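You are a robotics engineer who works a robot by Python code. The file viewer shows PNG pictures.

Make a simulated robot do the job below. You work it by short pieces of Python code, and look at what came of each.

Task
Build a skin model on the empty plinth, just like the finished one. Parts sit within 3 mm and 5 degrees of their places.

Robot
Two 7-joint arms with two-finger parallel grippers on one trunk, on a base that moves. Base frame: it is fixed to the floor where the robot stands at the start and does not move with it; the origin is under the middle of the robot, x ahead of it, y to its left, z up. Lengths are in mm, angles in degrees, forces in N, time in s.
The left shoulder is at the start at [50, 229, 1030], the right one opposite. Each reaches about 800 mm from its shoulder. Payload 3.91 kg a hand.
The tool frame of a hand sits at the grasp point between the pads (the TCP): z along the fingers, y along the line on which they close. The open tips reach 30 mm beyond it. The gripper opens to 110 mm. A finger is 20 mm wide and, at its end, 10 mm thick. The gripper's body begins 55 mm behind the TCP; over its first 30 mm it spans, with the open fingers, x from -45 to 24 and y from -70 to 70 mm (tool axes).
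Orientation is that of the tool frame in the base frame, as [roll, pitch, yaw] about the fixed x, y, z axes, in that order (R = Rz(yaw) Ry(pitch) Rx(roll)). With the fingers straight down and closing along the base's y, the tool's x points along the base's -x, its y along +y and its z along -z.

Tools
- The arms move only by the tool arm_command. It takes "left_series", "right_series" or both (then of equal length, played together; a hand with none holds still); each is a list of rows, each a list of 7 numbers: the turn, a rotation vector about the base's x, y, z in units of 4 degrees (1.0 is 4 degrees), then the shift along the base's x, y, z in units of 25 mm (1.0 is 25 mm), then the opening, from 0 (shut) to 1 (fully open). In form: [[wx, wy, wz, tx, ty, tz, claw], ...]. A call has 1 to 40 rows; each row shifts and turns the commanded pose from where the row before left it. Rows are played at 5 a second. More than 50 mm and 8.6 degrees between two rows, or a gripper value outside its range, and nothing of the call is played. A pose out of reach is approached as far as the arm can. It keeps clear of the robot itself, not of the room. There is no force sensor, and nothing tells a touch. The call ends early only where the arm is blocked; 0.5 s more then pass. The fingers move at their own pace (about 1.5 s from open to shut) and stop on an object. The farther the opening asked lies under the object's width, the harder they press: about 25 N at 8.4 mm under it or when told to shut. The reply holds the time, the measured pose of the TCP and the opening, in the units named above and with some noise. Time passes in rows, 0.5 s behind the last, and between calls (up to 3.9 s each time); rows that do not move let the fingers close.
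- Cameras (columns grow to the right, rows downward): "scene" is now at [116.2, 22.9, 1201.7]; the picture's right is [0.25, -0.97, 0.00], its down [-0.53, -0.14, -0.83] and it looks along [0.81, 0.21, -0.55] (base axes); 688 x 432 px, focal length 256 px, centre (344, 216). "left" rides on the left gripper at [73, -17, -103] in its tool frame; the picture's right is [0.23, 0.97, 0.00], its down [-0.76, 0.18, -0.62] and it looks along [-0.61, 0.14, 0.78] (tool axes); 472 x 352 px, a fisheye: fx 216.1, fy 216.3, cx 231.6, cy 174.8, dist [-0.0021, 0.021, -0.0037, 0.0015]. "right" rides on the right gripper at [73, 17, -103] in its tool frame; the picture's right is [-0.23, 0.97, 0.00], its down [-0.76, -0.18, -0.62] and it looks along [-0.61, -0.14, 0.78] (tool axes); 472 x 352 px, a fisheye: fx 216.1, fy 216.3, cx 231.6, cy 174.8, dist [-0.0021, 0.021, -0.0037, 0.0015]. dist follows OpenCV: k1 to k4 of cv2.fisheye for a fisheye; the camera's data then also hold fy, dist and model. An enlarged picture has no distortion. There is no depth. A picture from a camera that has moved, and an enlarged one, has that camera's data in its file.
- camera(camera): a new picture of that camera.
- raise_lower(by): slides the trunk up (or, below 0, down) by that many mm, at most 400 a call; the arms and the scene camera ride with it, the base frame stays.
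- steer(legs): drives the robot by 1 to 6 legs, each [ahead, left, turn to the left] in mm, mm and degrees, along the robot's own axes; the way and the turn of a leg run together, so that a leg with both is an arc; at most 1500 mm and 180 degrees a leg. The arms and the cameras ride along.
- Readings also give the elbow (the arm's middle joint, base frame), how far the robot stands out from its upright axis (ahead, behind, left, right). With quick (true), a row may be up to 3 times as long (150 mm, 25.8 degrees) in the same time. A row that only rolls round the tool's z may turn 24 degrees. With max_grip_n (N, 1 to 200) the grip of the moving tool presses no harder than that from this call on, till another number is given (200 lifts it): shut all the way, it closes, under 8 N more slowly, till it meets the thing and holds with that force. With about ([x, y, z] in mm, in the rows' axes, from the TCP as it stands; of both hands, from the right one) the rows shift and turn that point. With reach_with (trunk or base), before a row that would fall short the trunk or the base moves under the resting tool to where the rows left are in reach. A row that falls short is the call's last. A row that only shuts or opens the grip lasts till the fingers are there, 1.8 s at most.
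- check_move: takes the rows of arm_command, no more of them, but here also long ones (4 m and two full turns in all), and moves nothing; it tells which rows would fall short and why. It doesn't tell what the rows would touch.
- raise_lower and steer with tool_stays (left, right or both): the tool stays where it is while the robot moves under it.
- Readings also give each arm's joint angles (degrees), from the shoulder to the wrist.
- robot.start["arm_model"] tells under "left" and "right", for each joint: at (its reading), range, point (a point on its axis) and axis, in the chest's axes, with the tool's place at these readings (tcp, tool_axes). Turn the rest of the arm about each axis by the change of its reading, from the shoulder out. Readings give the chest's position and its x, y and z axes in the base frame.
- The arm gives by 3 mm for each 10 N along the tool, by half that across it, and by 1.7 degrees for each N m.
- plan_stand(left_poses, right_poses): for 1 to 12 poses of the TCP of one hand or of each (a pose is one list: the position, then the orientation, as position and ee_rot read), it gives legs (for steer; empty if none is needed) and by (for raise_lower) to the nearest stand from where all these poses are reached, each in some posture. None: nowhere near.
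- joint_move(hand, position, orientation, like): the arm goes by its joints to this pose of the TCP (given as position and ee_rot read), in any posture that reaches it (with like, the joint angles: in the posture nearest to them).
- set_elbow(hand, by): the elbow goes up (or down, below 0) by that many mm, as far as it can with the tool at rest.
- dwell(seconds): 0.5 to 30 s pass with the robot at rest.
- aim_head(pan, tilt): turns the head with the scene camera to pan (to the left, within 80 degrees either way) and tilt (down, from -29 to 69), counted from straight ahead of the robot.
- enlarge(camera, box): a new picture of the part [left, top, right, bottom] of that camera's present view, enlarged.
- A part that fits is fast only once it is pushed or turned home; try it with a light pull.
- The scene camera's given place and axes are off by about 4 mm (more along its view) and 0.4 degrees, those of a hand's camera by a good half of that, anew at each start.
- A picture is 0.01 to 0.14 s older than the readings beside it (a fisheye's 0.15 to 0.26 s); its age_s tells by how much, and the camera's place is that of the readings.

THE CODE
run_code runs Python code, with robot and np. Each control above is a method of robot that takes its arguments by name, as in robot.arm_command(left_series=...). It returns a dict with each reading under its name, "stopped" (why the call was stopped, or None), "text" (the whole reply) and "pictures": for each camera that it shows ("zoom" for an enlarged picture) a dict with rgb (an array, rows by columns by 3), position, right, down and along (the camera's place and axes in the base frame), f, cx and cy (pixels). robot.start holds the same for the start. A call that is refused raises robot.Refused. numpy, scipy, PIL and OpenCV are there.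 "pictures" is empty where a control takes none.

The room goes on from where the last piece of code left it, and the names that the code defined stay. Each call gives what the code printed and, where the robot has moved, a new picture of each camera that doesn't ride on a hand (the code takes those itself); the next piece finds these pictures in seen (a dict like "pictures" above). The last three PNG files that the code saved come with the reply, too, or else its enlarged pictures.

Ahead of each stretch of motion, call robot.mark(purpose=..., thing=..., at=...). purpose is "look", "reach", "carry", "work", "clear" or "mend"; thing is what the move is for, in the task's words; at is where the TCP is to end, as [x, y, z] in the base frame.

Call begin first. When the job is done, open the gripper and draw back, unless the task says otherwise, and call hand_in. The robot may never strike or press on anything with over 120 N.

Request:
begin()

```text
The code runs in /workdir/runs/start0.
clock: 0.0
left_position: [257.1, 129.4, 1220.8]
left_ee_rot: [-179.9, 0.0, -179.9]
left_finger_gap: 110.0
left_joint angles: [151.5, 33.5, -90.1, 94.4, -31.9, 115.2, -104.9]
left_elbow: [177.0, 382.4, 1265.5]
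right_position: [317.3, -154.7, 1128.2]
right_ee_rot: [-179.9, 0.0, -180.0]
right_finger_gap: 110.0
right_joint angles: [125.4, 39.9, -75.2, 105.8, -49.9, 115.2, -101.0]
right_elbow: [249.5, -412.8, 1177.3]
trunk travel left (down, up): [-250.0, 253.0]
robot x, y, heading: [1.1, 1.6, 0.0]
stands out: [362.0, 295.0, 443.0, 479.0]
chest position: [-0.1, 0.3, 1030.9]
chest axes: [[1.0, 0.0, 0.0], [0.0, 1.0, 0.0], [0.0, 0.0, 1.0]]
head pan, tilt: [14.8, 33.5]
at 0 s; pictures: scene
```

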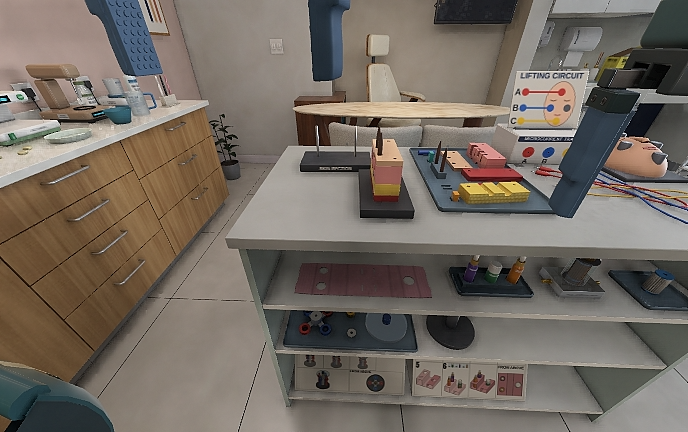

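```python
import json
print({k:v for k,v in robot.start.items() if k not in('pictures','text')})
r=robot.enlarge(camera='scene',box=[290,110,450,230])
r=robot.enlarge(camera='scene',box=[400,120,570,230])
r=robot.enlarge(camera='scene',box=[280,330,550,420])
print({k:v for k,v in r['pictures']['zoom'].items() if k!='rgb'}, r['pictures']['zoom']['rgb'].shape)
```

```text
{'stopped': None, 'clock': 0.0, 'left_position': [257.1, 129.4, 1220.8], 'left_ee_rot': [-179.9, 0.0, -179.9], 'left_finger_gap': 110.0, 'left_joint angles': [151.5, 33.5, -90.1, 94.4, -31.9, 115.2, -104.9], 'left_elbow': [177.0, 382.4, 1265.5], 'right_position': [317.3, -154.7, 1128.2], 'right_ee_rot': [-179.9, 0.0, -180.0], 'right_finger_gap': 110.0, 'right_joint angles': [125.4, 39.9, -75.2, 105.8, -49.9, 115.2, -101.0], 'right_elbow': [249.5, -412.8, 1177.3], 'trunk travel left (down, up)': [-250.0, 253.0], 'robot x, y, heading': [1.1, 1.6, 0.0], 'stands out': [362.0, 295.0, 443.0, 479.0], 'chest position': [-0.1, 0.3, 1030.9], 'chest axes': [[1.0, 0.0, 0.0], [0.0, 1.0, 0.0], [0.0, 0.0, 1.0]], 'head pan, tilt': [14.8, 33.5], 'arm_model': {'left': {'at': [151.5, 33.48, -90.13, 94.37, -31.93, 115.16, -104.94], 'range': [[-66.0, 170.0], [-23.0, 147.0], [-147.0, 147.0], [2.0, 144.0], [-164.0, 164.0], [-115.0, 115.0], [-172.0, 172.0]], 'point': [[50.0, 164.6, 0.0], [50.0, 229.0, 0.0], [87.0, 280.3, 68.2], [178.7, 383.3, 236.9], [209.5, 309.2, 293.2], [257.2, 131.0, 380.2], [257.2, 130.9, 325.2]], 'axis': [[0.0, -1.0, 0.0], [-0.8789, 0.0, 0.4771], [-0.3979, -0.5516, -0.733], [0.8783, 0.0018, -0.4782], [-0.234, 0.8737, -0.4265], [0.9659, 0.2588, 0.0002], [-0.0006, 0.0014, 1.0]], 'slides': [False, False, False, False, False, False, False], 'tcp': [257.3, 130.7, 190.2], 'tool_axes': [[-1.0, -0.0011, -0.0006],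 [-0.0011, 1.0, -0.0014], [0.0006, -0.0014, -1.0]]}, 'right': {'at': [125.45, 39.88, -75.17, 105.82, -49.9, 115.16, -100.99], 'range': [[-66.0, 170.0], [-23.0, 147.0], [-147.0, 147.0], [2.0, 144.0], [-164.0, 164.0], [-115.0, 115.0], [-172.0, 172.0]], 'point': [[50.0, -164.6, 0.0], [50.0, -229.0, 0.0], [108.1, -288.6, 41.4], [250.9, -412.9, 149.3], [281.5, -335.9, 201.8], [316.7, -154.7, 288.5], [316.7, -154.7, 233.5]], 'axis': [[0.0, -1.0, 0.0], [0.58, 0.0, -0.8146], [0.6251, -0.6412, 0.445], [-0.6944, -0.1964, 0.6923], [0.1725, 0.8885, 0.4251], [-0.9817, 0.1907, -0.0001], [0.0001, -0.0001, -1.0]], 'slides': [False, False, False, False, False, False, False], 'tcp': [316.7, -154.7, 98.5], 'tool_axes': [[-1.0, 0.0, -0.0001], [0.0, 1.0, -0.0001], [0.0001, -0.0001, -1.0]]}}}
{'position': array([ 116.2,   22.9, 1201.7]), 'right': array([ 0.2547, -0.967 ,  0.    ]), 'down': array([-0.5339, -0.1407, -0.8338]), 'along': array([ 0.8062,  0.2124, -0.5521]), 'f': 651.3, 'cx': 163.1, 'cy': -118.4, 'age_s': 0.049} (432, 688, 3)
at 0 s; pictures: 002_zoom.png, 003_zoom.png, 004_zoom.png
```

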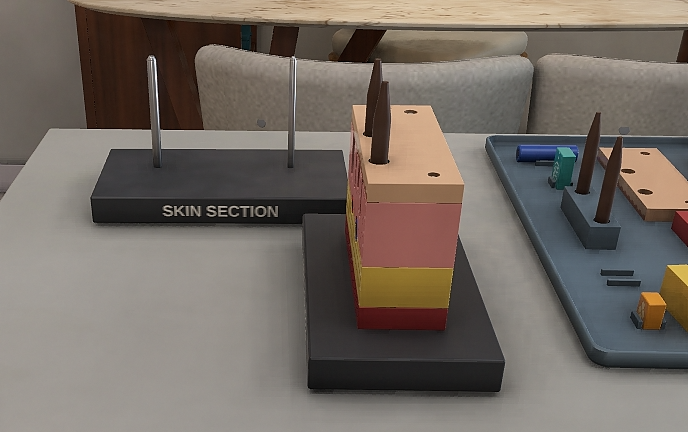

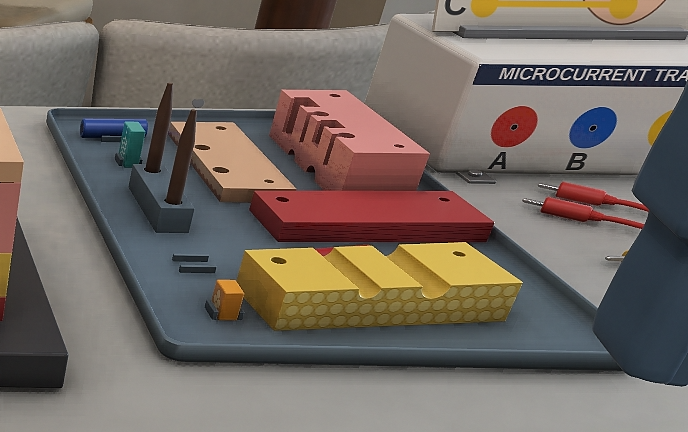

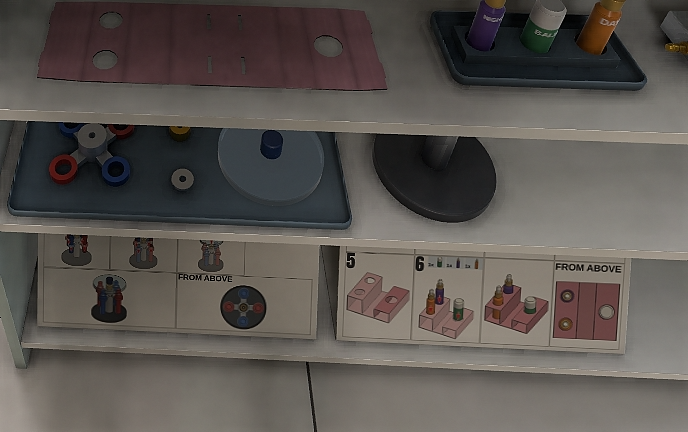

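```python
from PIL import Image
import cv2
Z={}
def zoom(name,box,cam='scene'):
    r=robot.enlarge(camera=cam,box=box)
    Z[name]=r['pictures']['zoom']
    return Z[name]
zoom('m0',[345,125,440,225])
zoom('t0',[405,135,480,185])
zoom('t1',[435,165,535,215])
for k in Z: print({a:v for a,v in Z[k].items() if a!='rgb'},Z[k]['rgb'].shape)
```

```text
{'position': array([ 116.2,   22.9, 1201.7]), 'right': array([ 0.2547, -0.967 ,  0.    ]), 'down': array([-0.5339, -0.1407, -0.8338]), 'along': array([ 0.8062,  0.2124, -0.5521]), 'f': 1104.2, 'cx': 134.5, 'cy': 393.1, 'age_s': 0.049} (432, 688, 3)
{'position': array([ 116.2,   22.9, 1201.7]), 'right': array([ 0.2547, -0.967 ,  0.    ]), 'down': array([-0.5339, -0.1407, -0.8338]), 'along': array([ 0.8062,  0.2124, -0.5521]), 'f': 2208.4, 'cx': -507.0, 'cy': 699.8, 'age_s': 0.049} (432, 688, 3)
{'position': array([ 116.2,   22.9, 1201.7]), 'right': array([ 0.2547, -0.967 ,  0.    ]), 'down': array([-0.5339, -0.1407, -0.8338]), 'along': array([ 0.8062,  0.2124, -0.5521]), 'f': 1758.5, 'cx': -626.1, 'cy': 394.9, 'age_s': 0.049} (432, 688, 3)
at 0 s; pictures: 005_zoom.png, 006_zoom.png, 007_zoom.png
```

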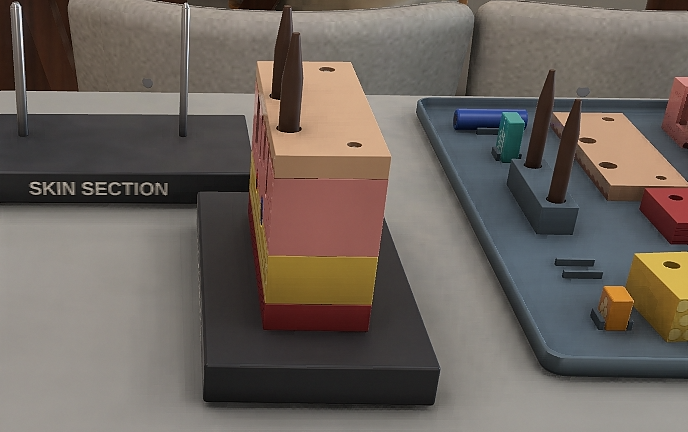

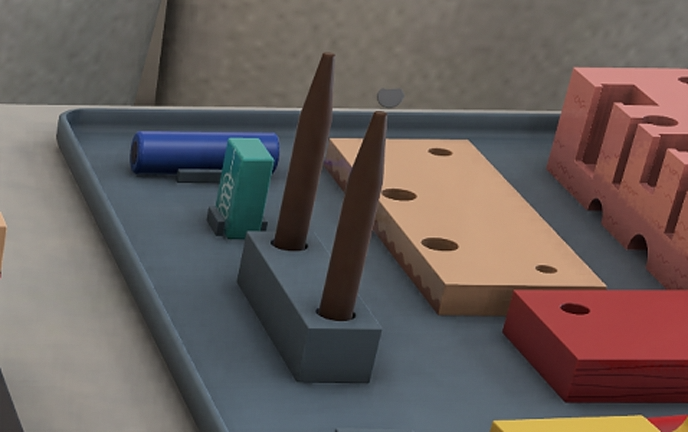

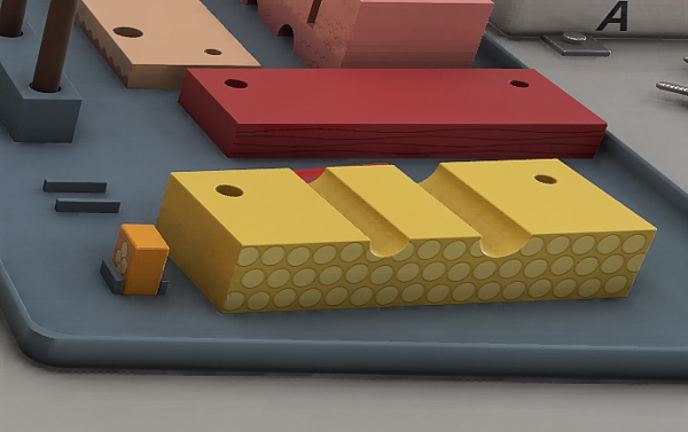

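```python
P={}
def cam(name,c):
    r=robot.camera(camera=c)
    P[name]=r['pictures'][c]
    return P[name]
def save(p,fn,s=1):
    im=Image.fromarray(np.asarray(p['rgb']).astype(np.uint8))
    if s!=1: im=im.resize((int(im.width*s),int(im.height*s)),Image.LANCZOS)
    im.save(fn)
cam('s0','scene');cam('l0','left');cam('r0','right')
save(P['l0'],'l0.png',2);save(P['r0'],'r0.png',2)
for k in P: print({a:v for a,v in P[k].items() if a!='rgb'})
```

```text
{'position': array([ 116.2,   22.9, 1201.7]), 'right': array([ 0.2547, -0.967 ,  0.    ]), 'down': array([-0.5339, -0.1407, -0.8338]), 'along': array([ 0.8062,  0.2124, -0.5521]), 'f': 255.6, 'cx': 344.0, 'cy': 216.0, 'age_s': 0.049}
{'position': array([ 183. ,  114.5, 1322.3]), 'right': array([-0.2296,  0.9733, -0.0015]), 'down': array([0.7607, 0.1804, 0.6235]), 'along': array([ 0.6071,  0.1421, -0.7819]), 'f': 216.1, 'cx': 231.6, 'cy': 174.8, 'fy': 216.3, 'dist': array([-0.0021,  0.021 , -0.0037,  0.0015]), 'model': 'fisheye', 'age_s': 0.182}
{'position': array([ 243.8, -138.6, 1230.9]), 'right': array([ 2.278e-01,  9.737e-01, -7.000e-04]), 'down': array([ 0.7616, -0.1778,  0.6231]), 'along': array([ 0.6066, -0.1426, -0.7821]), 'f': 216.1, 'cx': 231.6, 'cy': 174.8, 'fy': 216.3, 'dist': array([-0.0021,  0.021 , -0.0037,  0.0015]), 'model': 'fisheye', 'age_s': 0.232}
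at 0 s; pictures: l0.png, r0.png
```

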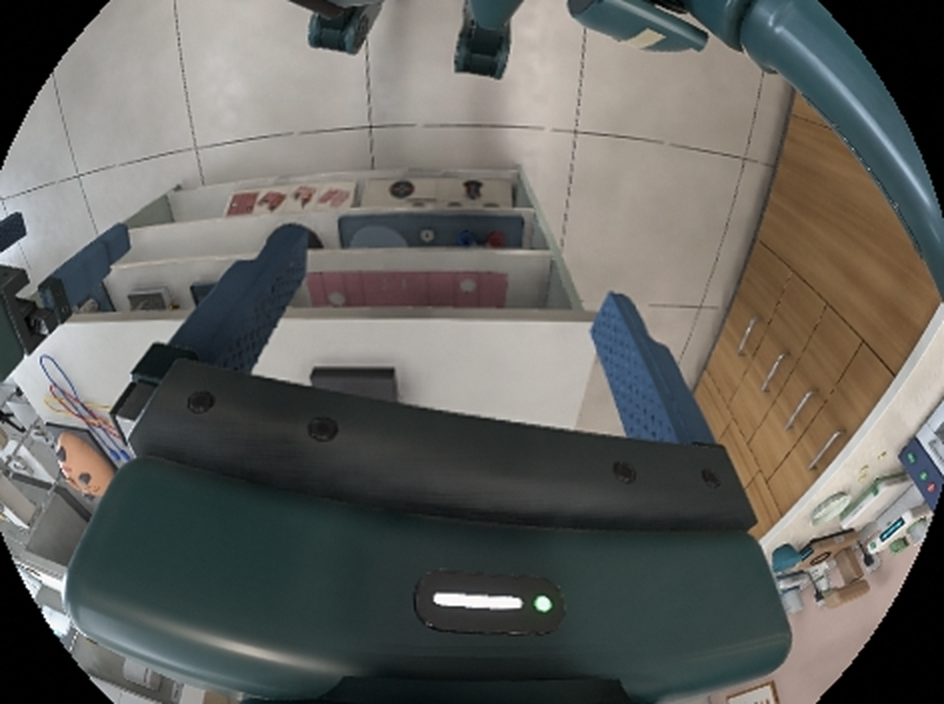

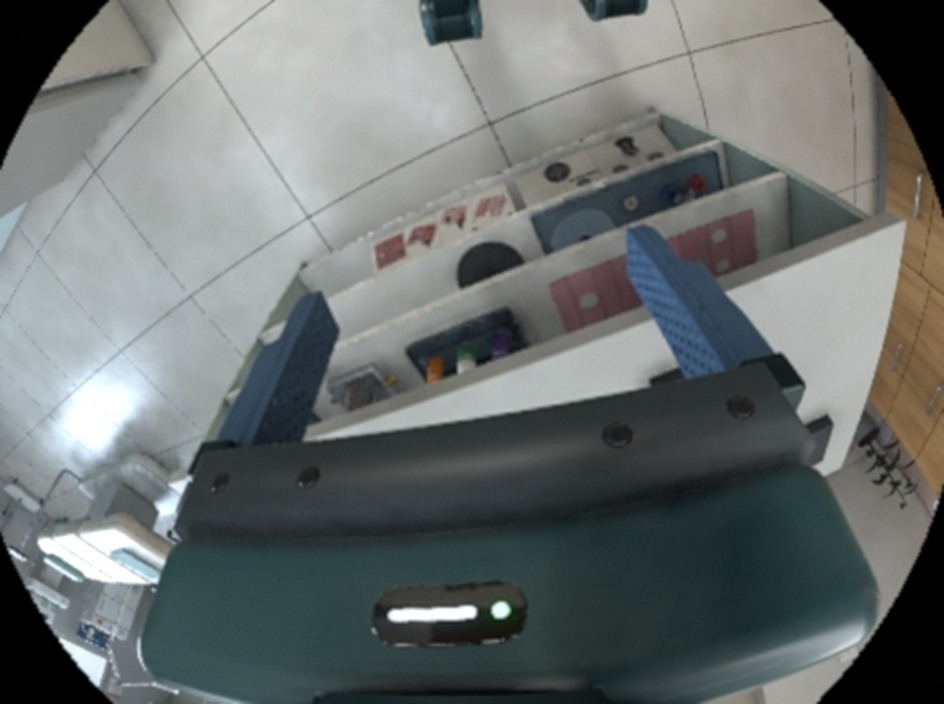

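```python
from scipy.spatial.transform import Rotation as Rot
from scipy.optimize import least_squares
def ray(p,u,v):
    if p.get('model')=='fisheye':
        K=np.array([[p['f'],0,p['cx']],[0,p['fy'],p['cy']],[0,0,1.]])
        xd=(u-p['cx'])/p['f']; yd=(v-p['cy'])/p['fy']
        td=np.hypot(xd,yd); k=p['dist']; t=td
        for i in range(20):
            t=t-(t*(1+k[0]*t**2+k[1]*t**4+k[2]*t**6+k[3]*t**8)-td)/(1+3*k[0]*t**2+5*k[1]*t**4+7*k[2]*t**6+9*k[3]*t**8)
        c=np.array([np.sin(t)*xd/max(td,1e-9),np.sin(t)*yd/max(td,1e-9),np.cos(t)])
    else:
        c=np.array([(u-p['cx'])/p['f'],(v-p['cy'])/p['f'],1.])
    d=c[0]*np.array(p['right'])+c[1]*np.array(p['down'])+c[2]*np.array(p['along'])
    return np.array(p['position'],float),d/np.linalg.norm(d)
def proj(p,X):
    X=np.asarray(X,float); d=X-np.array(p['position'])
    x=d@np.array(p['right']);y=d@np.array(p['down']);z=d@np.array(p['along'])
    if p.get('model')=='fisheye':
        r=np.hypot(x,y);t=np.arctan2(r,z);k=p['dist']
        td=t*(1+k[0]*t**2+k[1]*t**4+k[2]*t**6+k[3]*t**8)
        return np.stack([p['cx']+p['f']*td*x/r,p['cy']+p['fy']*td*y/r],-1)
    return np.stack([p['cx']+p['f']*x/z,p['cy']+p['f']*y/z],-1)
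def onz(p,u,v,z):
    o,d=ray(p,u,v);return o+d*(z-o[2])/d[2]
def tri(obs):
    A=np.zeros((3,3));b=np.zeros(3);rs=[]
    for p,u,v in obs:
        o,d=ray(p,u,v);M=np.eye(3)-np.outer(d,d);A+=M;b+=M@o;rs.append((o,M))
    X=np.linalg.solve(A,b)
    return X,[round(float(np.linalg.norm(M@(X-o))),1) for o,M in rs]
np.set_printoptions(precision=1,suppress=True,linewidth=160)
print(tri([(P['s0'],226,238),(P['r0'],905/2,222/2)]))
print(tri([(P['s0'],226,238),(P['r0'],905/2,222/2),(P['l0'],592/2,322/2)]))
zoom('c0',[205,215,275,265])
zoom('c1',[400,80,472,140],'right')
zoom('c2',[130,130,320,220],'left')
```

```text
(array([438. , 346.8, 890.8]), [1.3, 1.3])
(array([433.8, 338.6, 896.5]), [2.9, 1.8, 2.1])
at 0 s; pictures: 011_zoom.png, 012_zoom.png, 013_zoom.png
```

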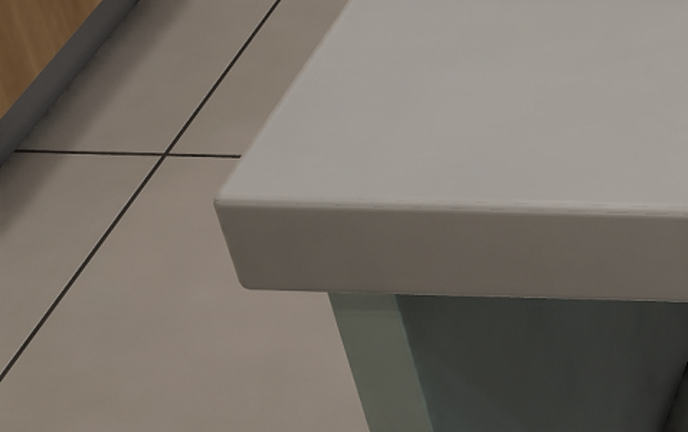

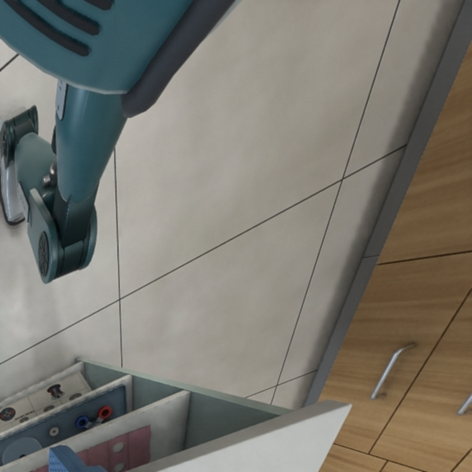

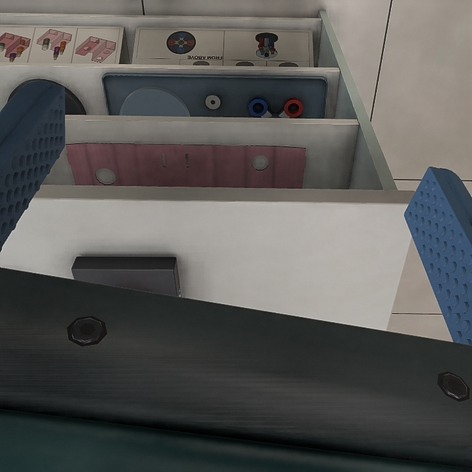

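```python
print(tri([(Z['c0'],215,202),(Z['c1'],351,404)]))
zt=895
s0=P['s0']
for n,(u,v) in dict(corner=(226,238),edgeR=(688,257),far_l=(287,146),far2=(410,147)).items(): print(n,onz(s0,u,v,zt))
m=Z['m0']
for n,(u,v) in dict(pl_nl=(204,403),pl_nr=(435,404)).items(): print(n,onz(m,u,v,zt))
# model plinth near corners in left cam
print(tri([(m,202,367),(Z['c2'],176,266)]),tri([(m,440,369),(Z['c2'],72,266)]))
print(tri([(m,204,403),(Z['c2'],176,257)]),tri([(m,435,404),(Z['c2'],76,257)]))
zoom('e0',[295,115,385,180])
e=Z['e0']; print({a:v for a,v in e.items() if a!='rgb'})
```

```text
(array([436.7, 348. , 889.6]), [0.4, 0.4])
corner [432.1 340.8 895. ]
edgeR [ 591.7 -474.2  895. ]
far_l [964.6 464.9 895. ]
far2 [1069.2   23.5  895. ]
pl_nl [564.2 105.3 895. ]
pl_nr [592.5  -5.6 895. ]
(array([567.1, 110.7, 911.9]), [3.4, 3.4]) (array([591.5,  -2.3, 914.1]), [3.2, 3.2])
(array([577.6, 109.8, 884.4]), [2.2, 2.2]) (array([601.5,  -4.2, 887.7]), [2.3, 2.3])
{'position': array([ 116.2,   22.9, 1201.7]), 'right': array([ 0.3, -1. ,  0. ]), 'down': array([-0.5, -0.1, -0.8]), 'along': array([ 0.8,  0.2, -0.6]), 'f': 1698.8, 'cx': 370.6, 'cy': 671.3, 'age_s': 0.049}
at 0 s; pictures: 014_zoom.png
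```

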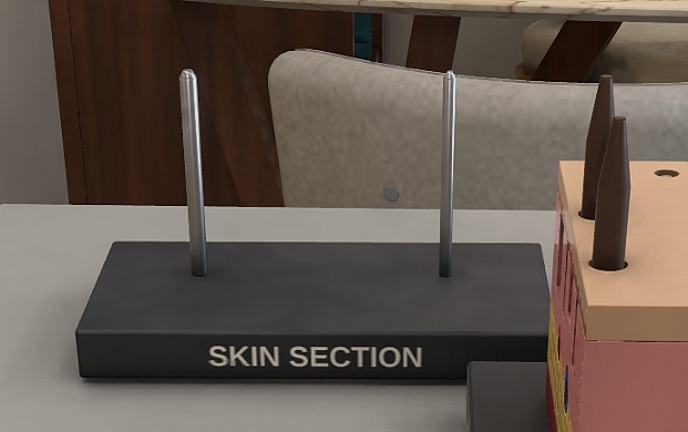

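```python
zt=890
a=onz(Z['c0'],215,202,zt); b=onz(s0,688,257,zt)
print(a,b,np.degrees(np.arctan2(*(a-b)[[0,1]])))
e=Z['e0']
for n,(u,v,z) in dict(fl=(80,379,zt),fl_t=(76,332,zt+22),bl=(114,241,zt+22),br=(541,245,zt+22),p1=(199,274,zt+22),p2=(445,275,zt+22)).items(): print(n,onz(e,u,v,z))
def height(p,u,v,xy):
    o,d=ray(p,u,v); t=(np.array(xy[:2])-o[:2])@d[:2]/(d[:2]@d[:2]); return o+t*d
print(height(e,76,332,onz(e,80,379,zt)))
print(height(e,188,70,onz(e,199,274,zt+22)),height(e,450,72,onz(e,445,275,zt+22)))
m=Z['m0']
print('model',onz(m,204,403,zt),onz(m,435,404,zt),height(m,202,367,onz(m,204,403,zt)),onz(m,198,192,zt+22))
B=onz(m,265,330,zt+22);B2=onz(m,369,331,zt+22);print(B,B2)
for u,v in [(266,304),(269,256),(273,178),(274,156)]: print(height(m,u,v,B))
t0=Z['t0'];t1=Z['t1'];zz=zt+3
for n,(p,u,v) in dict(red_fl=(t1,226,157),red_fr=(t1,595,157),yel_fl=(t1,224,312),yel_fr=(t1,626,296),orange=(t1,140,295),teal=(t0,246,238),blue=(t0,205,172),hold_l=(t0,298,381),hold_r=(t0,368,381),epi_l=(t0,440,314),tray_nl=(t1,35,360)).items(): print(n,onz(p,u,v,zz))
```

```text
[435.8 347.  890. ] [ 599.5 -482.3  890. ] -11.164857255171638
fl [768.  329.6 890. ]
fl_t [768.9 329.6 912. ]
bl [883.5 357.8 912. ]
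br [932.2 150.2 912. ]
p1 [850.7 301.2 912. ]
p2 [879.3 187.3 912. ]
[768.1 329.3 912.3]
[ 850.8  300.8 1006.7] [ 879.3  187.3 1006.1]
model [571.5 106.6 890. ] [600.3  -6.1 890. ] [571.2 108.3 911.4] [780.7 154.9 912. ]
[614.   83.9 912. ] [626.7  31.5 912. ]
[613.9  84.3 927.4]
[613.9  84.6 954.6]
[613.8  85.5 995.9]
[ 613.8   85.8 1006.9]
red_fl [ 820.2 -143.7  893. ]
red_fr [ 857.8 -286.3  893. ]
yel_fl [ 690.8 -126.7  893. ]
yel_fr [ 738.  -263.2  893. ]
orange [ 695.7 -100.   893. ]
teal [937.3 -48.9 893. ]
blue [1005.1  -34.6  893. ]
hold_l [814.1 -62.7 893. ]
hold_r [819.9 -84.7 893. ]
epi_l [ 882.3 -112.1  893. ]
tray_nl [642.2 -62.6 893. ]
at 0 s; pictures: none, as the robot has not moved
```

```python
zoom('m1',[362,135,392,205])
zoom('t2',[455,135,525,180])
zoom('t3',[460,165,530,205])
```

```text
at 0 s; pictures: 015_zoom.png, 016_zoom.png, 017_zoom.png
```

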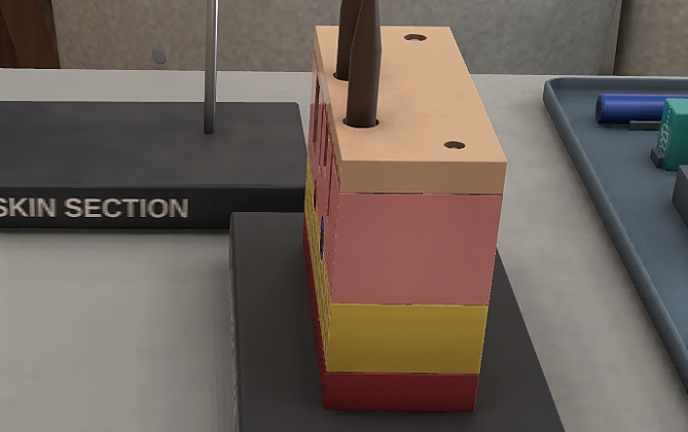

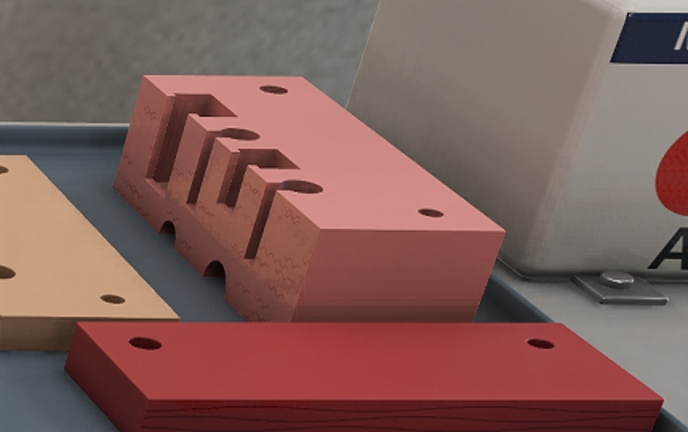

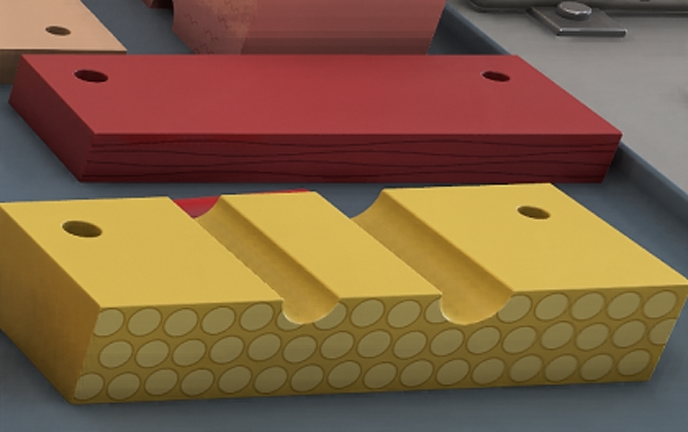

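```python
ang=np.radians(14.1)
U=np.array([np.cos(ang),np.sin(ang),0]);V=np.array([-np.sin(ang),np.cos(ang),0])
def uv(X): X=np.asarray(X);return np.array([X@U,X@V,X[2]])
def xy(u,v,z): return u*U+v*V+np.array([0,0,z])
l0,r0=P['l0'],P['r0']
print(tri([(l0,480/2,76/2),(r0,612/2,16/2)]),tri([(l0,335/2,52/2),(r0,452/2,42/2)]))
for z in (0,50): print(onz(l0,480/2,76/2,z),onz(l0,335/2,52/2,z),onz(r0,452/2,42/2,z))
print('foot',uv(onz(s0,289,405,0)),uv(onz(s0,600,420,0)))
print('edge',[uv(onz(s0,u,v,890)) for u,v in [(226,238),(400,244),(600,252),(680,256)]])
zoom('b0',[120,0,400,110],'left');zoom('b1',[0,330,180,432]);zoom('b2',[560,200,688,300])
```

```text
(array([209.9, 155. , 367.1]), [4.6, 4.6]) (array([ 212.8, -151. ,  377.4]), [3.6, 3.6])
[226.4 172.1   0. ] [ 229.5 -255.6    0. ] [ 194.2 -157.9    0. ]
[224.8 169.9  50. ] [ 227.7 -241.6   50. ] [ 196.2 -157.1   50. ]
foot [553.2 220.2   0. ] [ 517.5 -990.1    0. ]
edge [array([508.4, 229.1, 890. ]), array([ 494. , -107.9,  890. ]), array([ 475.5, -468.3,  890. ]), array([ 466.4, -602.4,  890. ])]
at 0 s; pictures: 018_zoom.png, 019_zoom.png, 020_zoom.png
```

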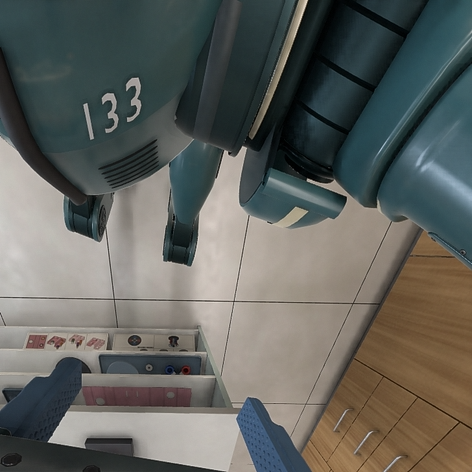

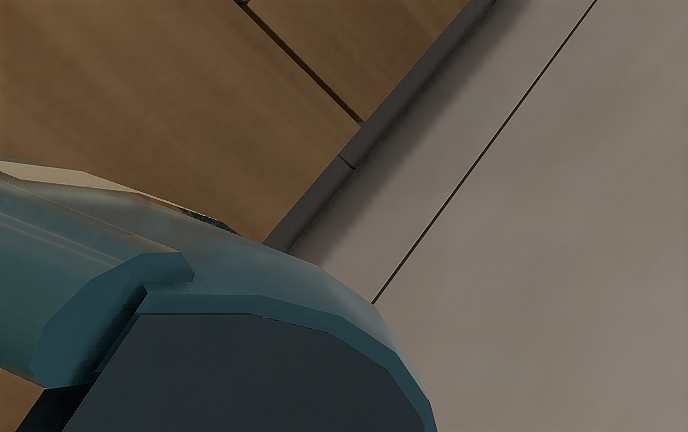

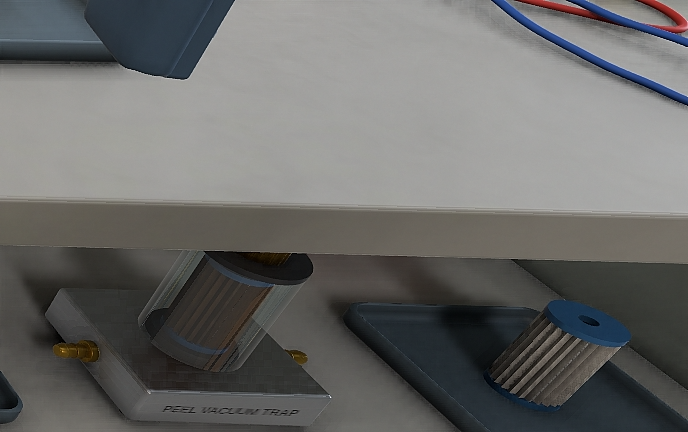

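```python
zoom('b3',[150,0,360,60],'left');zoom('b4',[170,0,400,60],'right')
def pose_of(yaw,tilt=0.):
    # yaw: turn about z from the default (fingers down, closing along y); tilt: fingers lean toward tool -x (forward)
    R0=np.array([[-1,0,0],[0,1,0],[0,0,-1.]])
    return Rot.from_euler('z',yaw,degrees=True).as_matrix()@Rot.from_euler('y',-tilt,degrees=True).as_matrix()@R0
def rpy(R): return Rot.from_matrix(R).as_euler('xyz',degrees=True)
def P6(X,R): return [float(a) for a in list(X)+list(rpy(R))]
poses=[P6(xy(885,26,945),pose_of(104)),P6(xy(885,26,1090),pose_of(104)),P6(xy(966,-278,925),pose_of(14)),P6(xy(790,-410,925),pose_of(104)),P6(xy(665,-360,925),pose_of(108)),P6(xy(910,-440,935),pose_of(14))]
r=robot.plan_stand(right_poses=poses);print(r['text'])
r=robot.plan_stand(right_poses=poses[:2]+poses[3:]);print(r['text'])
```

```text
legs: [[225.0, 0.0, 0.0], [0.0, 0.0, 60.0]]
by: 100.0
legs: [[225.0, 0.0, 0.0], [0.0, 0.0, 60.0]]
by: 100.0
at 0 s; pictures: scene, 021_zoom.png, 022_zoom.png
```

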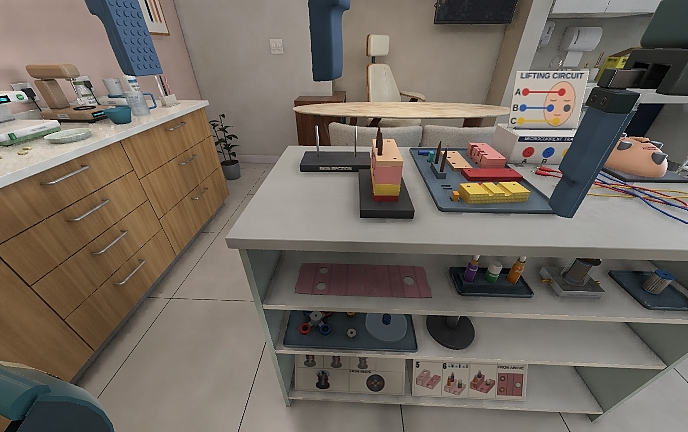

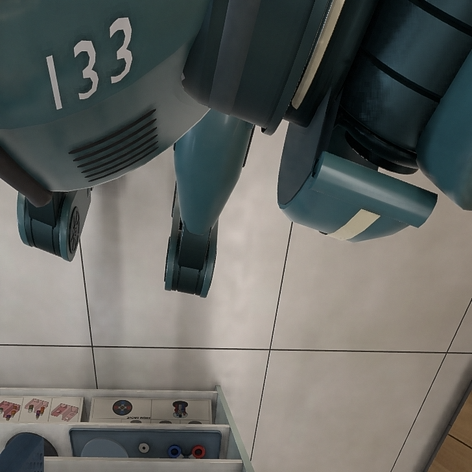

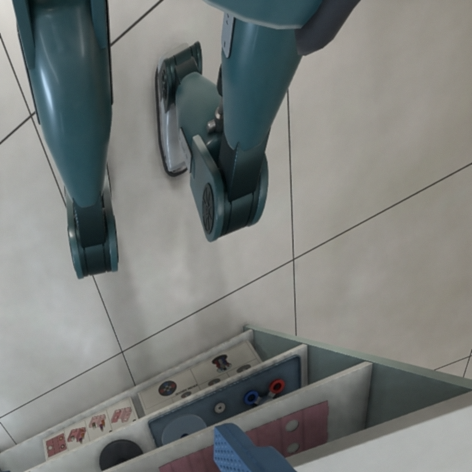

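```python
AM=robot.start['arm_model']['right']
q0=np.array(AM['at']);pts=np.array(AM['point']);axs=np.array(AM['axis']);axs=axs/np.linalg.norm(axs,axis=1)[:,None]
rng=np.array(AM['range']);tcp0=np.array(AM['tcp']);Rt0=np.array(AM['tool_axes']).T
def fk(q,full=False):
    R=np.eye(3);t=np.zeros(3);J=[]
    for i in range(7):
        J.append(R@pts[i]+t)
        Ri=Rot.from_rotvec(axs[i]*np.radians(q[i]-q0[i])).as_matrix()
        t=t+R@(pts[i]-Ri@pts[i]);R=R@Ri
    return (R@tcp0+t,R@Rt0,J) if full else (R@tcp0+t,R@Rt0)
def ik(X,R,stand,qi,wreg=0.02):
    cx,cy,H,cz=stand;Rz=Rot.from_euler('z',H,degrees=True).as_matrix()
    Xc=Rz.T@(np.array(X)-[cx,cy,cz]);Rc=Rz.T@R
    def f(q):
        p,Q=fk(q)
        return np.r_[p-Xc,300*Rot.from_matrix(Q@Rc.T).as_rotvec(),wreg*(q-qi)]
    s=least_squares(f,np.clip(qi,rng[:,0]+.1,rng[:,1]-.1),bounds=(rng[:,0],rng[:,1]))
    p,Q,J=fk(s.x,True)
    return s.x,np.linalg.norm(s.fun[:6]),Rz@J[3]+[cx,cy,cz]
b4=Z['b4'];b3=Z['b3']
print('toe',onz(b4,175,177,10),'heel',onz(b4,190,43,60))
print('knee',tri([(b3,187,296),(b4,236,236)]),tri([(b3,46,256),(b4,97,278)]))
T=dict(pl=(885,26,945,-76),plh=(868,50,1110,-76),vein=(966,-278,925,-166),derm=(910,-440,945,-166),red=(790,-410,925,-76),yel=(665,-360,925,-72),org=(650,-266,935,-166))
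for rel,cu,vs in [(0,240,-170),(30,200,-190),(45,190,-190),(60,200,-190),(75,225,-190)]:
    a=np.radians(rel);su=50*np.cos(a)+229*np.sin(a);sv=50*np.sin(a)-229*np.cos(a)
    c=xy(cu,vs-sv,0);st=(c[0],c[1],14+rel,1200)
    print('rel',rel,'shoulder u',round(cu+su),'knee u',round(cu+215*np.cos(a)+183*np.sin(a)),c)
    for n,(u,v,z,yaw) in T.items():
        q,err,el=ik(xy(u,v,z),pose_of(yaw),st,np.array([90,40,-70,50,-20,90,0.]))
        print('  ',n,q.round(),round(err,1),uv(el))
```

```text
toe [ 38.6 122.6  10. ] heel [-149.6  159.7   60. ]
knee (array([217.5, 155.1, 418.5]), [1.2, 1.2]) (array([ 218.1, -147.4,  414.9]), [0.6, 0.6])
rel 0 shoulder u 290 knee u 455 [218.4 115.7   0. ]
   pl [  85.  -15. -113.    8.  -69.   81.  -68.] 16.1 [ 583.1  -73.6 1167.7]
   plh [ 101.  -17. -110.    8.  -65.   96.  -66.] 13.3 [ 576.2  -61.3 1250. ]
   vein [  84.   12. -110.    8.  -70.   75.   -5.] 67.1 [ 593.7 -218.6 1159.9]
   derm [  85.   27. -112.    8.  -67.   77.  -20.] 58.0 [ 573.  -293.4 1169. ]
   red [  87.   51. -103.   54.  -82.   76.  -88.] 0.0 [ 497.5 -400.3 1183.9]
   yel [ 79.  74. -92.  98. -95.  78. -69.] 0.0 [ 390.2 -463.3 1179.6]
   org [ 79.  69. -91. 111. -98.  81.  43.] 0.0 [ 418.5 -451.5 1174. ]
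rel 30 shoulder u 358 knee u 478 [198.   32.5   0. ]
   pl [  91.   30. -108.   48.  -78.   77.  -44.] 0.0 [ 667.6 -172.3 1196.5]
   plh [ 106.   28. -104.   48.  -75.   94.  -41.] 0.0 [ 658.3 -163.7 1272.7]
   vein [  82.   41. -111.    8.  -65.   80.   -5.] 8.0 [ 662.  -234.3 1157.3]
   derm [  84.   61. -109.   15.  -67.   81.  -17.] 0.0 [ 631.1 -335.2 1175.5]
   red [ 70.  95. -88.  80. -85.  73. -75.] 0.0 [ 507.3 -462.3 1202.9]
   yel [ 67. 112. -91. 115. -92.  66. -61.] 0.0 [ 424.3 -491.2 1238.4]
   org [ 71. 104. -90. 126. -97.  72.  53.] 0.0 [ 462.9 -481.9 1218.5]
rel 45 shoulder u 387 knee u 471 [199.7 -15.2   0. ]
   pl [  90.   51. -103.   61.  -83.   78.  -36.] 0.0 [ 697.4 -201.3 1194.4]
   plh [ 106.   47. -100.   61.  -81.   97.  -32.] 0.0 [ 691.9 -190.3 1259.6]
   vein [  83.   70. -103.   37.  -75.   76.   10.] 0.0 [ 674.  -307.5 1180.2]
   derm [ 71.  90. -89.  42. -76.  78.  -4.] 0.0 [ 618.3 -397.6 1194.1]
   red [ 66. 114. -95.  88. -79.  64. -74.] 0.0 [ 523.2 -466.4 1241.7]
   yel [ 66. 130. -99. 121. -90.  58. -60.] 0.0 [ 443.  -487.  1272.9]
   org [ 72. 122. -97. 132. -98.  67.  56.] 0.0 [ 480.1 -483.3 1244.4]
rel 60 shoulder u 423 knee u 466 [222.9 -66.5   0. ]
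   pl [ 84.  70. -95.  73. -89.  80. -27.] 0.0 [ 731.3 -227.2 1186.4]
   plh [103.  66. -90.  73. -89. 103. -24.] 0.0 [ 731.6 -209.1 1232.1]
   vein [ 66.  95. -89.  56. -75.  72.  19.] 0.0 [ 688.4 -352.1 1203.4]
   derm [ 58. 113. -99.  59. -58.  65.  -2.] 0.0 [ 633.6 -413.2 1250.3]
   red [  67.  133. -105.   97.  -76.   58.  -72.] 0.0 [ 540.2 -469.1 1271.5]
   yel [  61.  147. -109.  127.  -90.   48.  -58.] 0.0 [ 471.6 -475.1 1314.4]
   org [  74.  141. -105.  139. -101.   65.   59.] 0.0 [ 495.2 -487.  1257.6]
rel 75 shoulder u 459 knee u 457 [ 261.8 -118.8    0. ]
   pl [ 75.  88. -86.  83. -89.  79. -20.] 0.0 [ 765.1 -243.4 1193.6]
   plh [ 94.  84. -76.  83. -92. 108. -16.] 0.0 [ 768.3 -218.5 1208.5]
   vein [ 55. 115. -98.  70. -59.  59.  21.] 0.0 [ 715.2 -354.9 1261.9]
   derm [  58.  131. -114.   71.  -48.   56.   -3.] 0.0 [ 655.2 -412.9 1292.2]
   red [  57.  147. -116.  104.  -66.   43.  -75.] 0.0 [ 580.5 -446.3 1327.5]
   yel [   9.  136. -119.  133. -108.  -12.  -22.] 0.1 [ 667.3 -290.8 1407.5]
   org [  40.  147. -109.  144. -102.   29.   71.] 7.0 [ 594.2 -398.8 1386.6]
at 0 s; pictures: none, as the robot has not moved
```

```python
robot.mark(purpose='reach',thing='red muscle slab',at=[317,-155,1313])
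r=robot.raise_lower(by=185)
print(r['text'])
cam('s1','scene');cam('l1','left');cam('r1','right')
zoom('b5',[150,0,360,60],'left');zoom('b6',[170,0,400,60],'right')
```

```text
clock: 2.9
left_position: [256.7, 130.2, 1405.1]
left_ee_rot: [-179.9, 0.0, -179.9]
left_finger_gap: 110.0
left_joint angles: [151.5, 33.5, -90.1, 94.3, -31.9, 115.2, -104.9]
left_elbow: [177.3, 384.3, 1451.2]
right_position: [317.0, -155.8, 1313.0]
right_ee_rot: [-179.9, 0.0, -180.0]
right_finger_gap: 110.0
right_joint angles: [125.4, 39.9, -75.1, 105.8, -49.9, 115.2, -101.0]
right_elbow: [249.8, -410.4, 1362.3]
trunk travel left (down, up): [-435.0, 68.0]
robot x, y, heading: [1.1, 1.6, 0.0]
stands out: [362.0, 295.0, 443.0, 479.0]
chest position: [-0.7, -0.2, 1213.9]
chest axes: [[1.0, 0.0, -0.0001], [0.0, 1.0, 0.0], [0.0001, 0.0, 1.0]]
head pan, tilt: [14.8, 33.5]
at 3 s; pictures: scene, 030_zoom.png, 031_zoom.png
```

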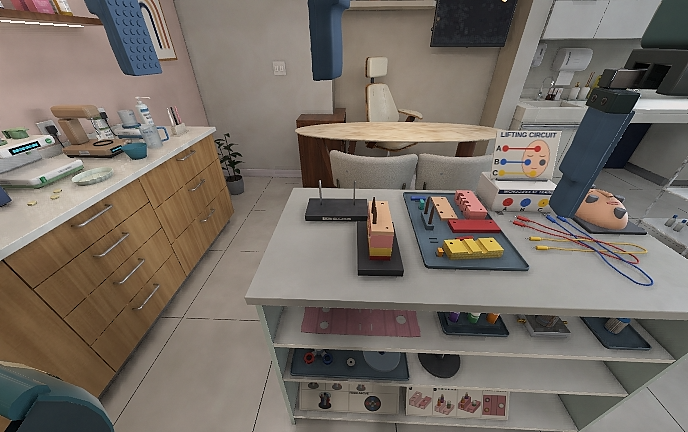

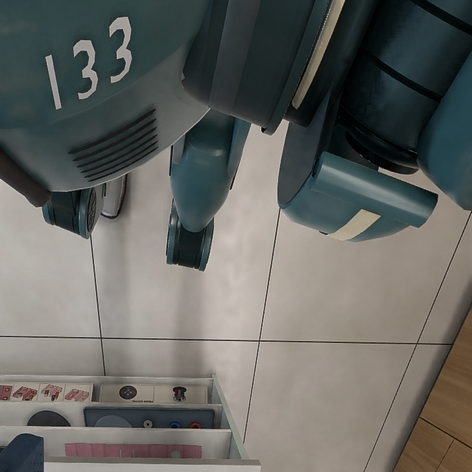

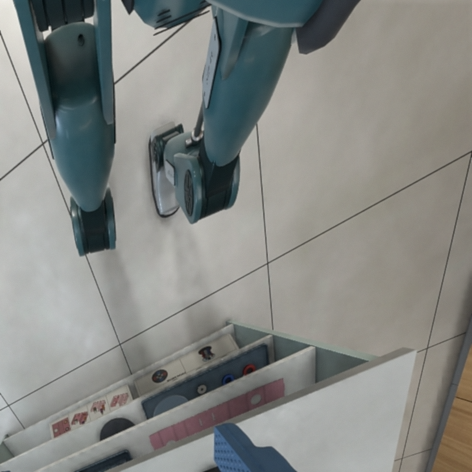

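```python
b5=Z['b5'];b6=Z['b6']
print('knee',tri([(b5,187,270),(b6,214,218)]),tri([(b5,68,233),(b6,96,254)]))
zoom('m2',[296,172,411,280]);zoom('t4',[400,180,515,245]);zoom('t5',[415,215,530,275])
```

```text
knee (array([171.7, 146.7, 482.7]), [1.2, 1.2]) (array([ 168.1, -139.3,  459.6]), [2.7, 2.7])
at 3 s; pictures: 033_zoom.png, 034_zoom.png, 035_zoom.png
```

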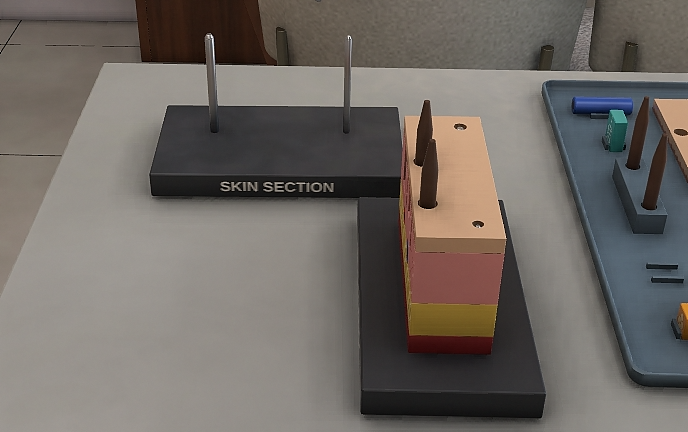

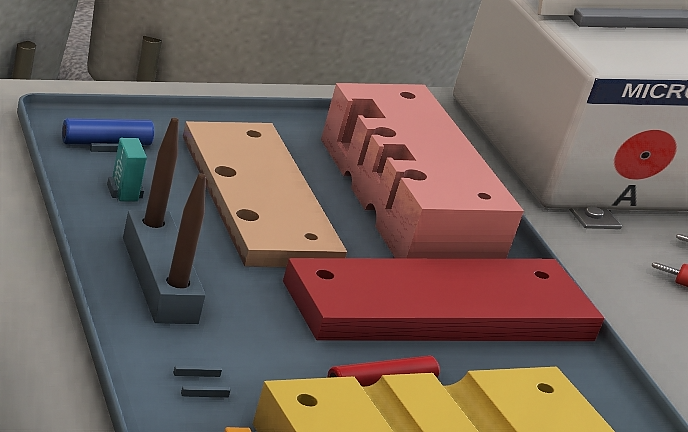

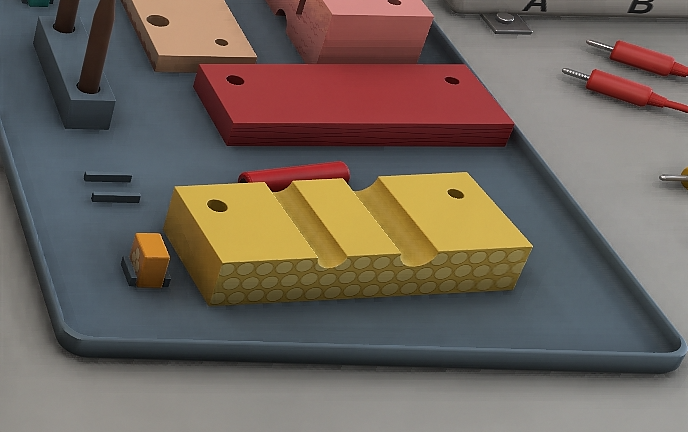

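```python
rel=40;a=np.radians(rel);sv=50*np.sin(a)-229*np.cos(a)
c=xy(208,-205-sv,0);th=np.radians(54)
M=np.array([[np.sin(th),-(1-np.cos(th))],[1-np.cos(th),np.sin(th)]])/th
al=np.linalg.solve(M,c[:2]);print(c,al)
hand=Rot.from_euler('z',54,degrees=True).apply([317,-155,1313])+c
robot.mark(purpose='reach',thing='red muscle slab',at=[float(x) for x in hand])
r=robot.steer(legs=[[float(al[0]),float(al[1]),54.]])
print(r['text'])
r=robot.aim_head(pan=-52,tilt=40)
print(r['text'])
```

```text
[216.8  -9.2   0. ] [ 196.2 -110.6]
clock: 5.8
left_position: [254.8, 276.3, 1406.2]
left_ee_rot: [-179.9, 0.1, -124.9]
left_finger_gap: 110.0
left_joint angles: [151.6, 33.4, -90.1, 94.2, -31.9, 115.3, -104.9]
left_elbow: [5.7, 356.9, 1449.7]
right_position: [523.6, 161.3, 1313.1]
right_ee_rot: [-180.0, 0.0, -125.1]
right_finger_gap: 110.0
right_joint angles: [125.4, 39.8, -75.0, 105.7, -49.9, 115.3, -101.0]
right_elbow: [695.9, -39.8, 1365.2]
trunk travel left (down, up): [-434.0, 69.0]
robot x, y, heading: [215.5, -12.4, 54.9]
stands out: [361.0, 295.0, 443.0, 479.0]
chest position: [214.4, -9.6, 1214.7]
chest axes: [[0.5745, 0.8185, 0.0006], [-0.8185, 0.5745, 0.0001], [-0.0003, -0.0006, 1.0]]
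head pan, tilt: [14.8, 33.5]
clock: 7.6
left_position: [255.8, 277.9, 1405.6]
left_ee_rot: [-179.9, 0.0, -124.9]
left_finger_gap: 110.0
left_joint angles: [151.6, 33.4, -90.1, 94.2, -31.9, 115.3, -104.9]
left_elbow: [5.7, 356.9, 1449.7]
right_position: [523.9, 163.2, 1313.8]
right_ee_rot: [-179.9, 0.0, -125.0]
right_finger_gap: 110.0
right_joint angles: [125.4, 39.9, -75.0, 105.7, -49.9, 115.3, -101.0]
right_elbow: [695.4, -40.6, 1362.4]
trunk travel left (down, up): [-434.0, 69.0]
robot x, y, heading: [215.7, -12.2, 55.0]
stands out: [362.0, 295.0, 443.0, 479.0]
chest position: [215.0, -8.2, 1213.3]
chest axes: [[0.5742, 0.8187, 0.0], [-0.8187, 0.5742, 0.0], [0.0, 0.0, 1.0]]
head pan, tilt: [-51.9, 39.9]
at 8 s; pictures: scene
```

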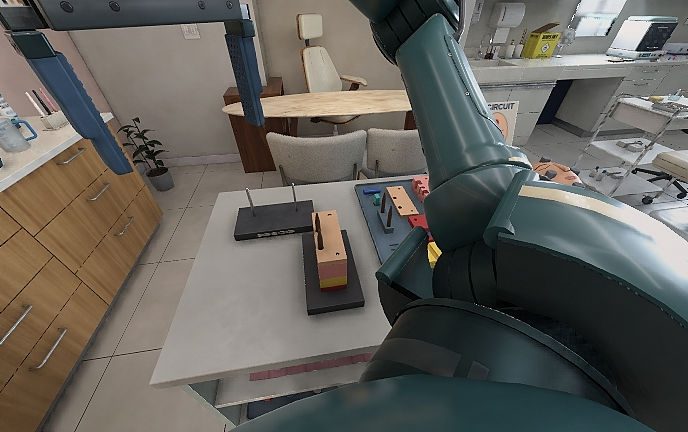

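```python
cam('s2','scene');print({a:v for a,v in P['s2'].items() if a!='rgb'})
zoom('e2',[220,178,335,250]);zoom('m3',[280,205,385,320]);zoom('t6',[350,165,445,240])
```

```text
{'position': array([ 318.2,   20.5, 1376.2]), 'right': array([ 0.1, -1. ,  0. ]), 'down': array([-0.6, -0. , -0.8]), 'along': array([ 0.8,  0. , -0.6]), 'f': 255.6, 'cx': 344.0, 'cy': 216.0, 'age_s': 0.041}
at 8 s; pictures: 040_zoom.png, 041_zoom.png, 042_zoom.png
```

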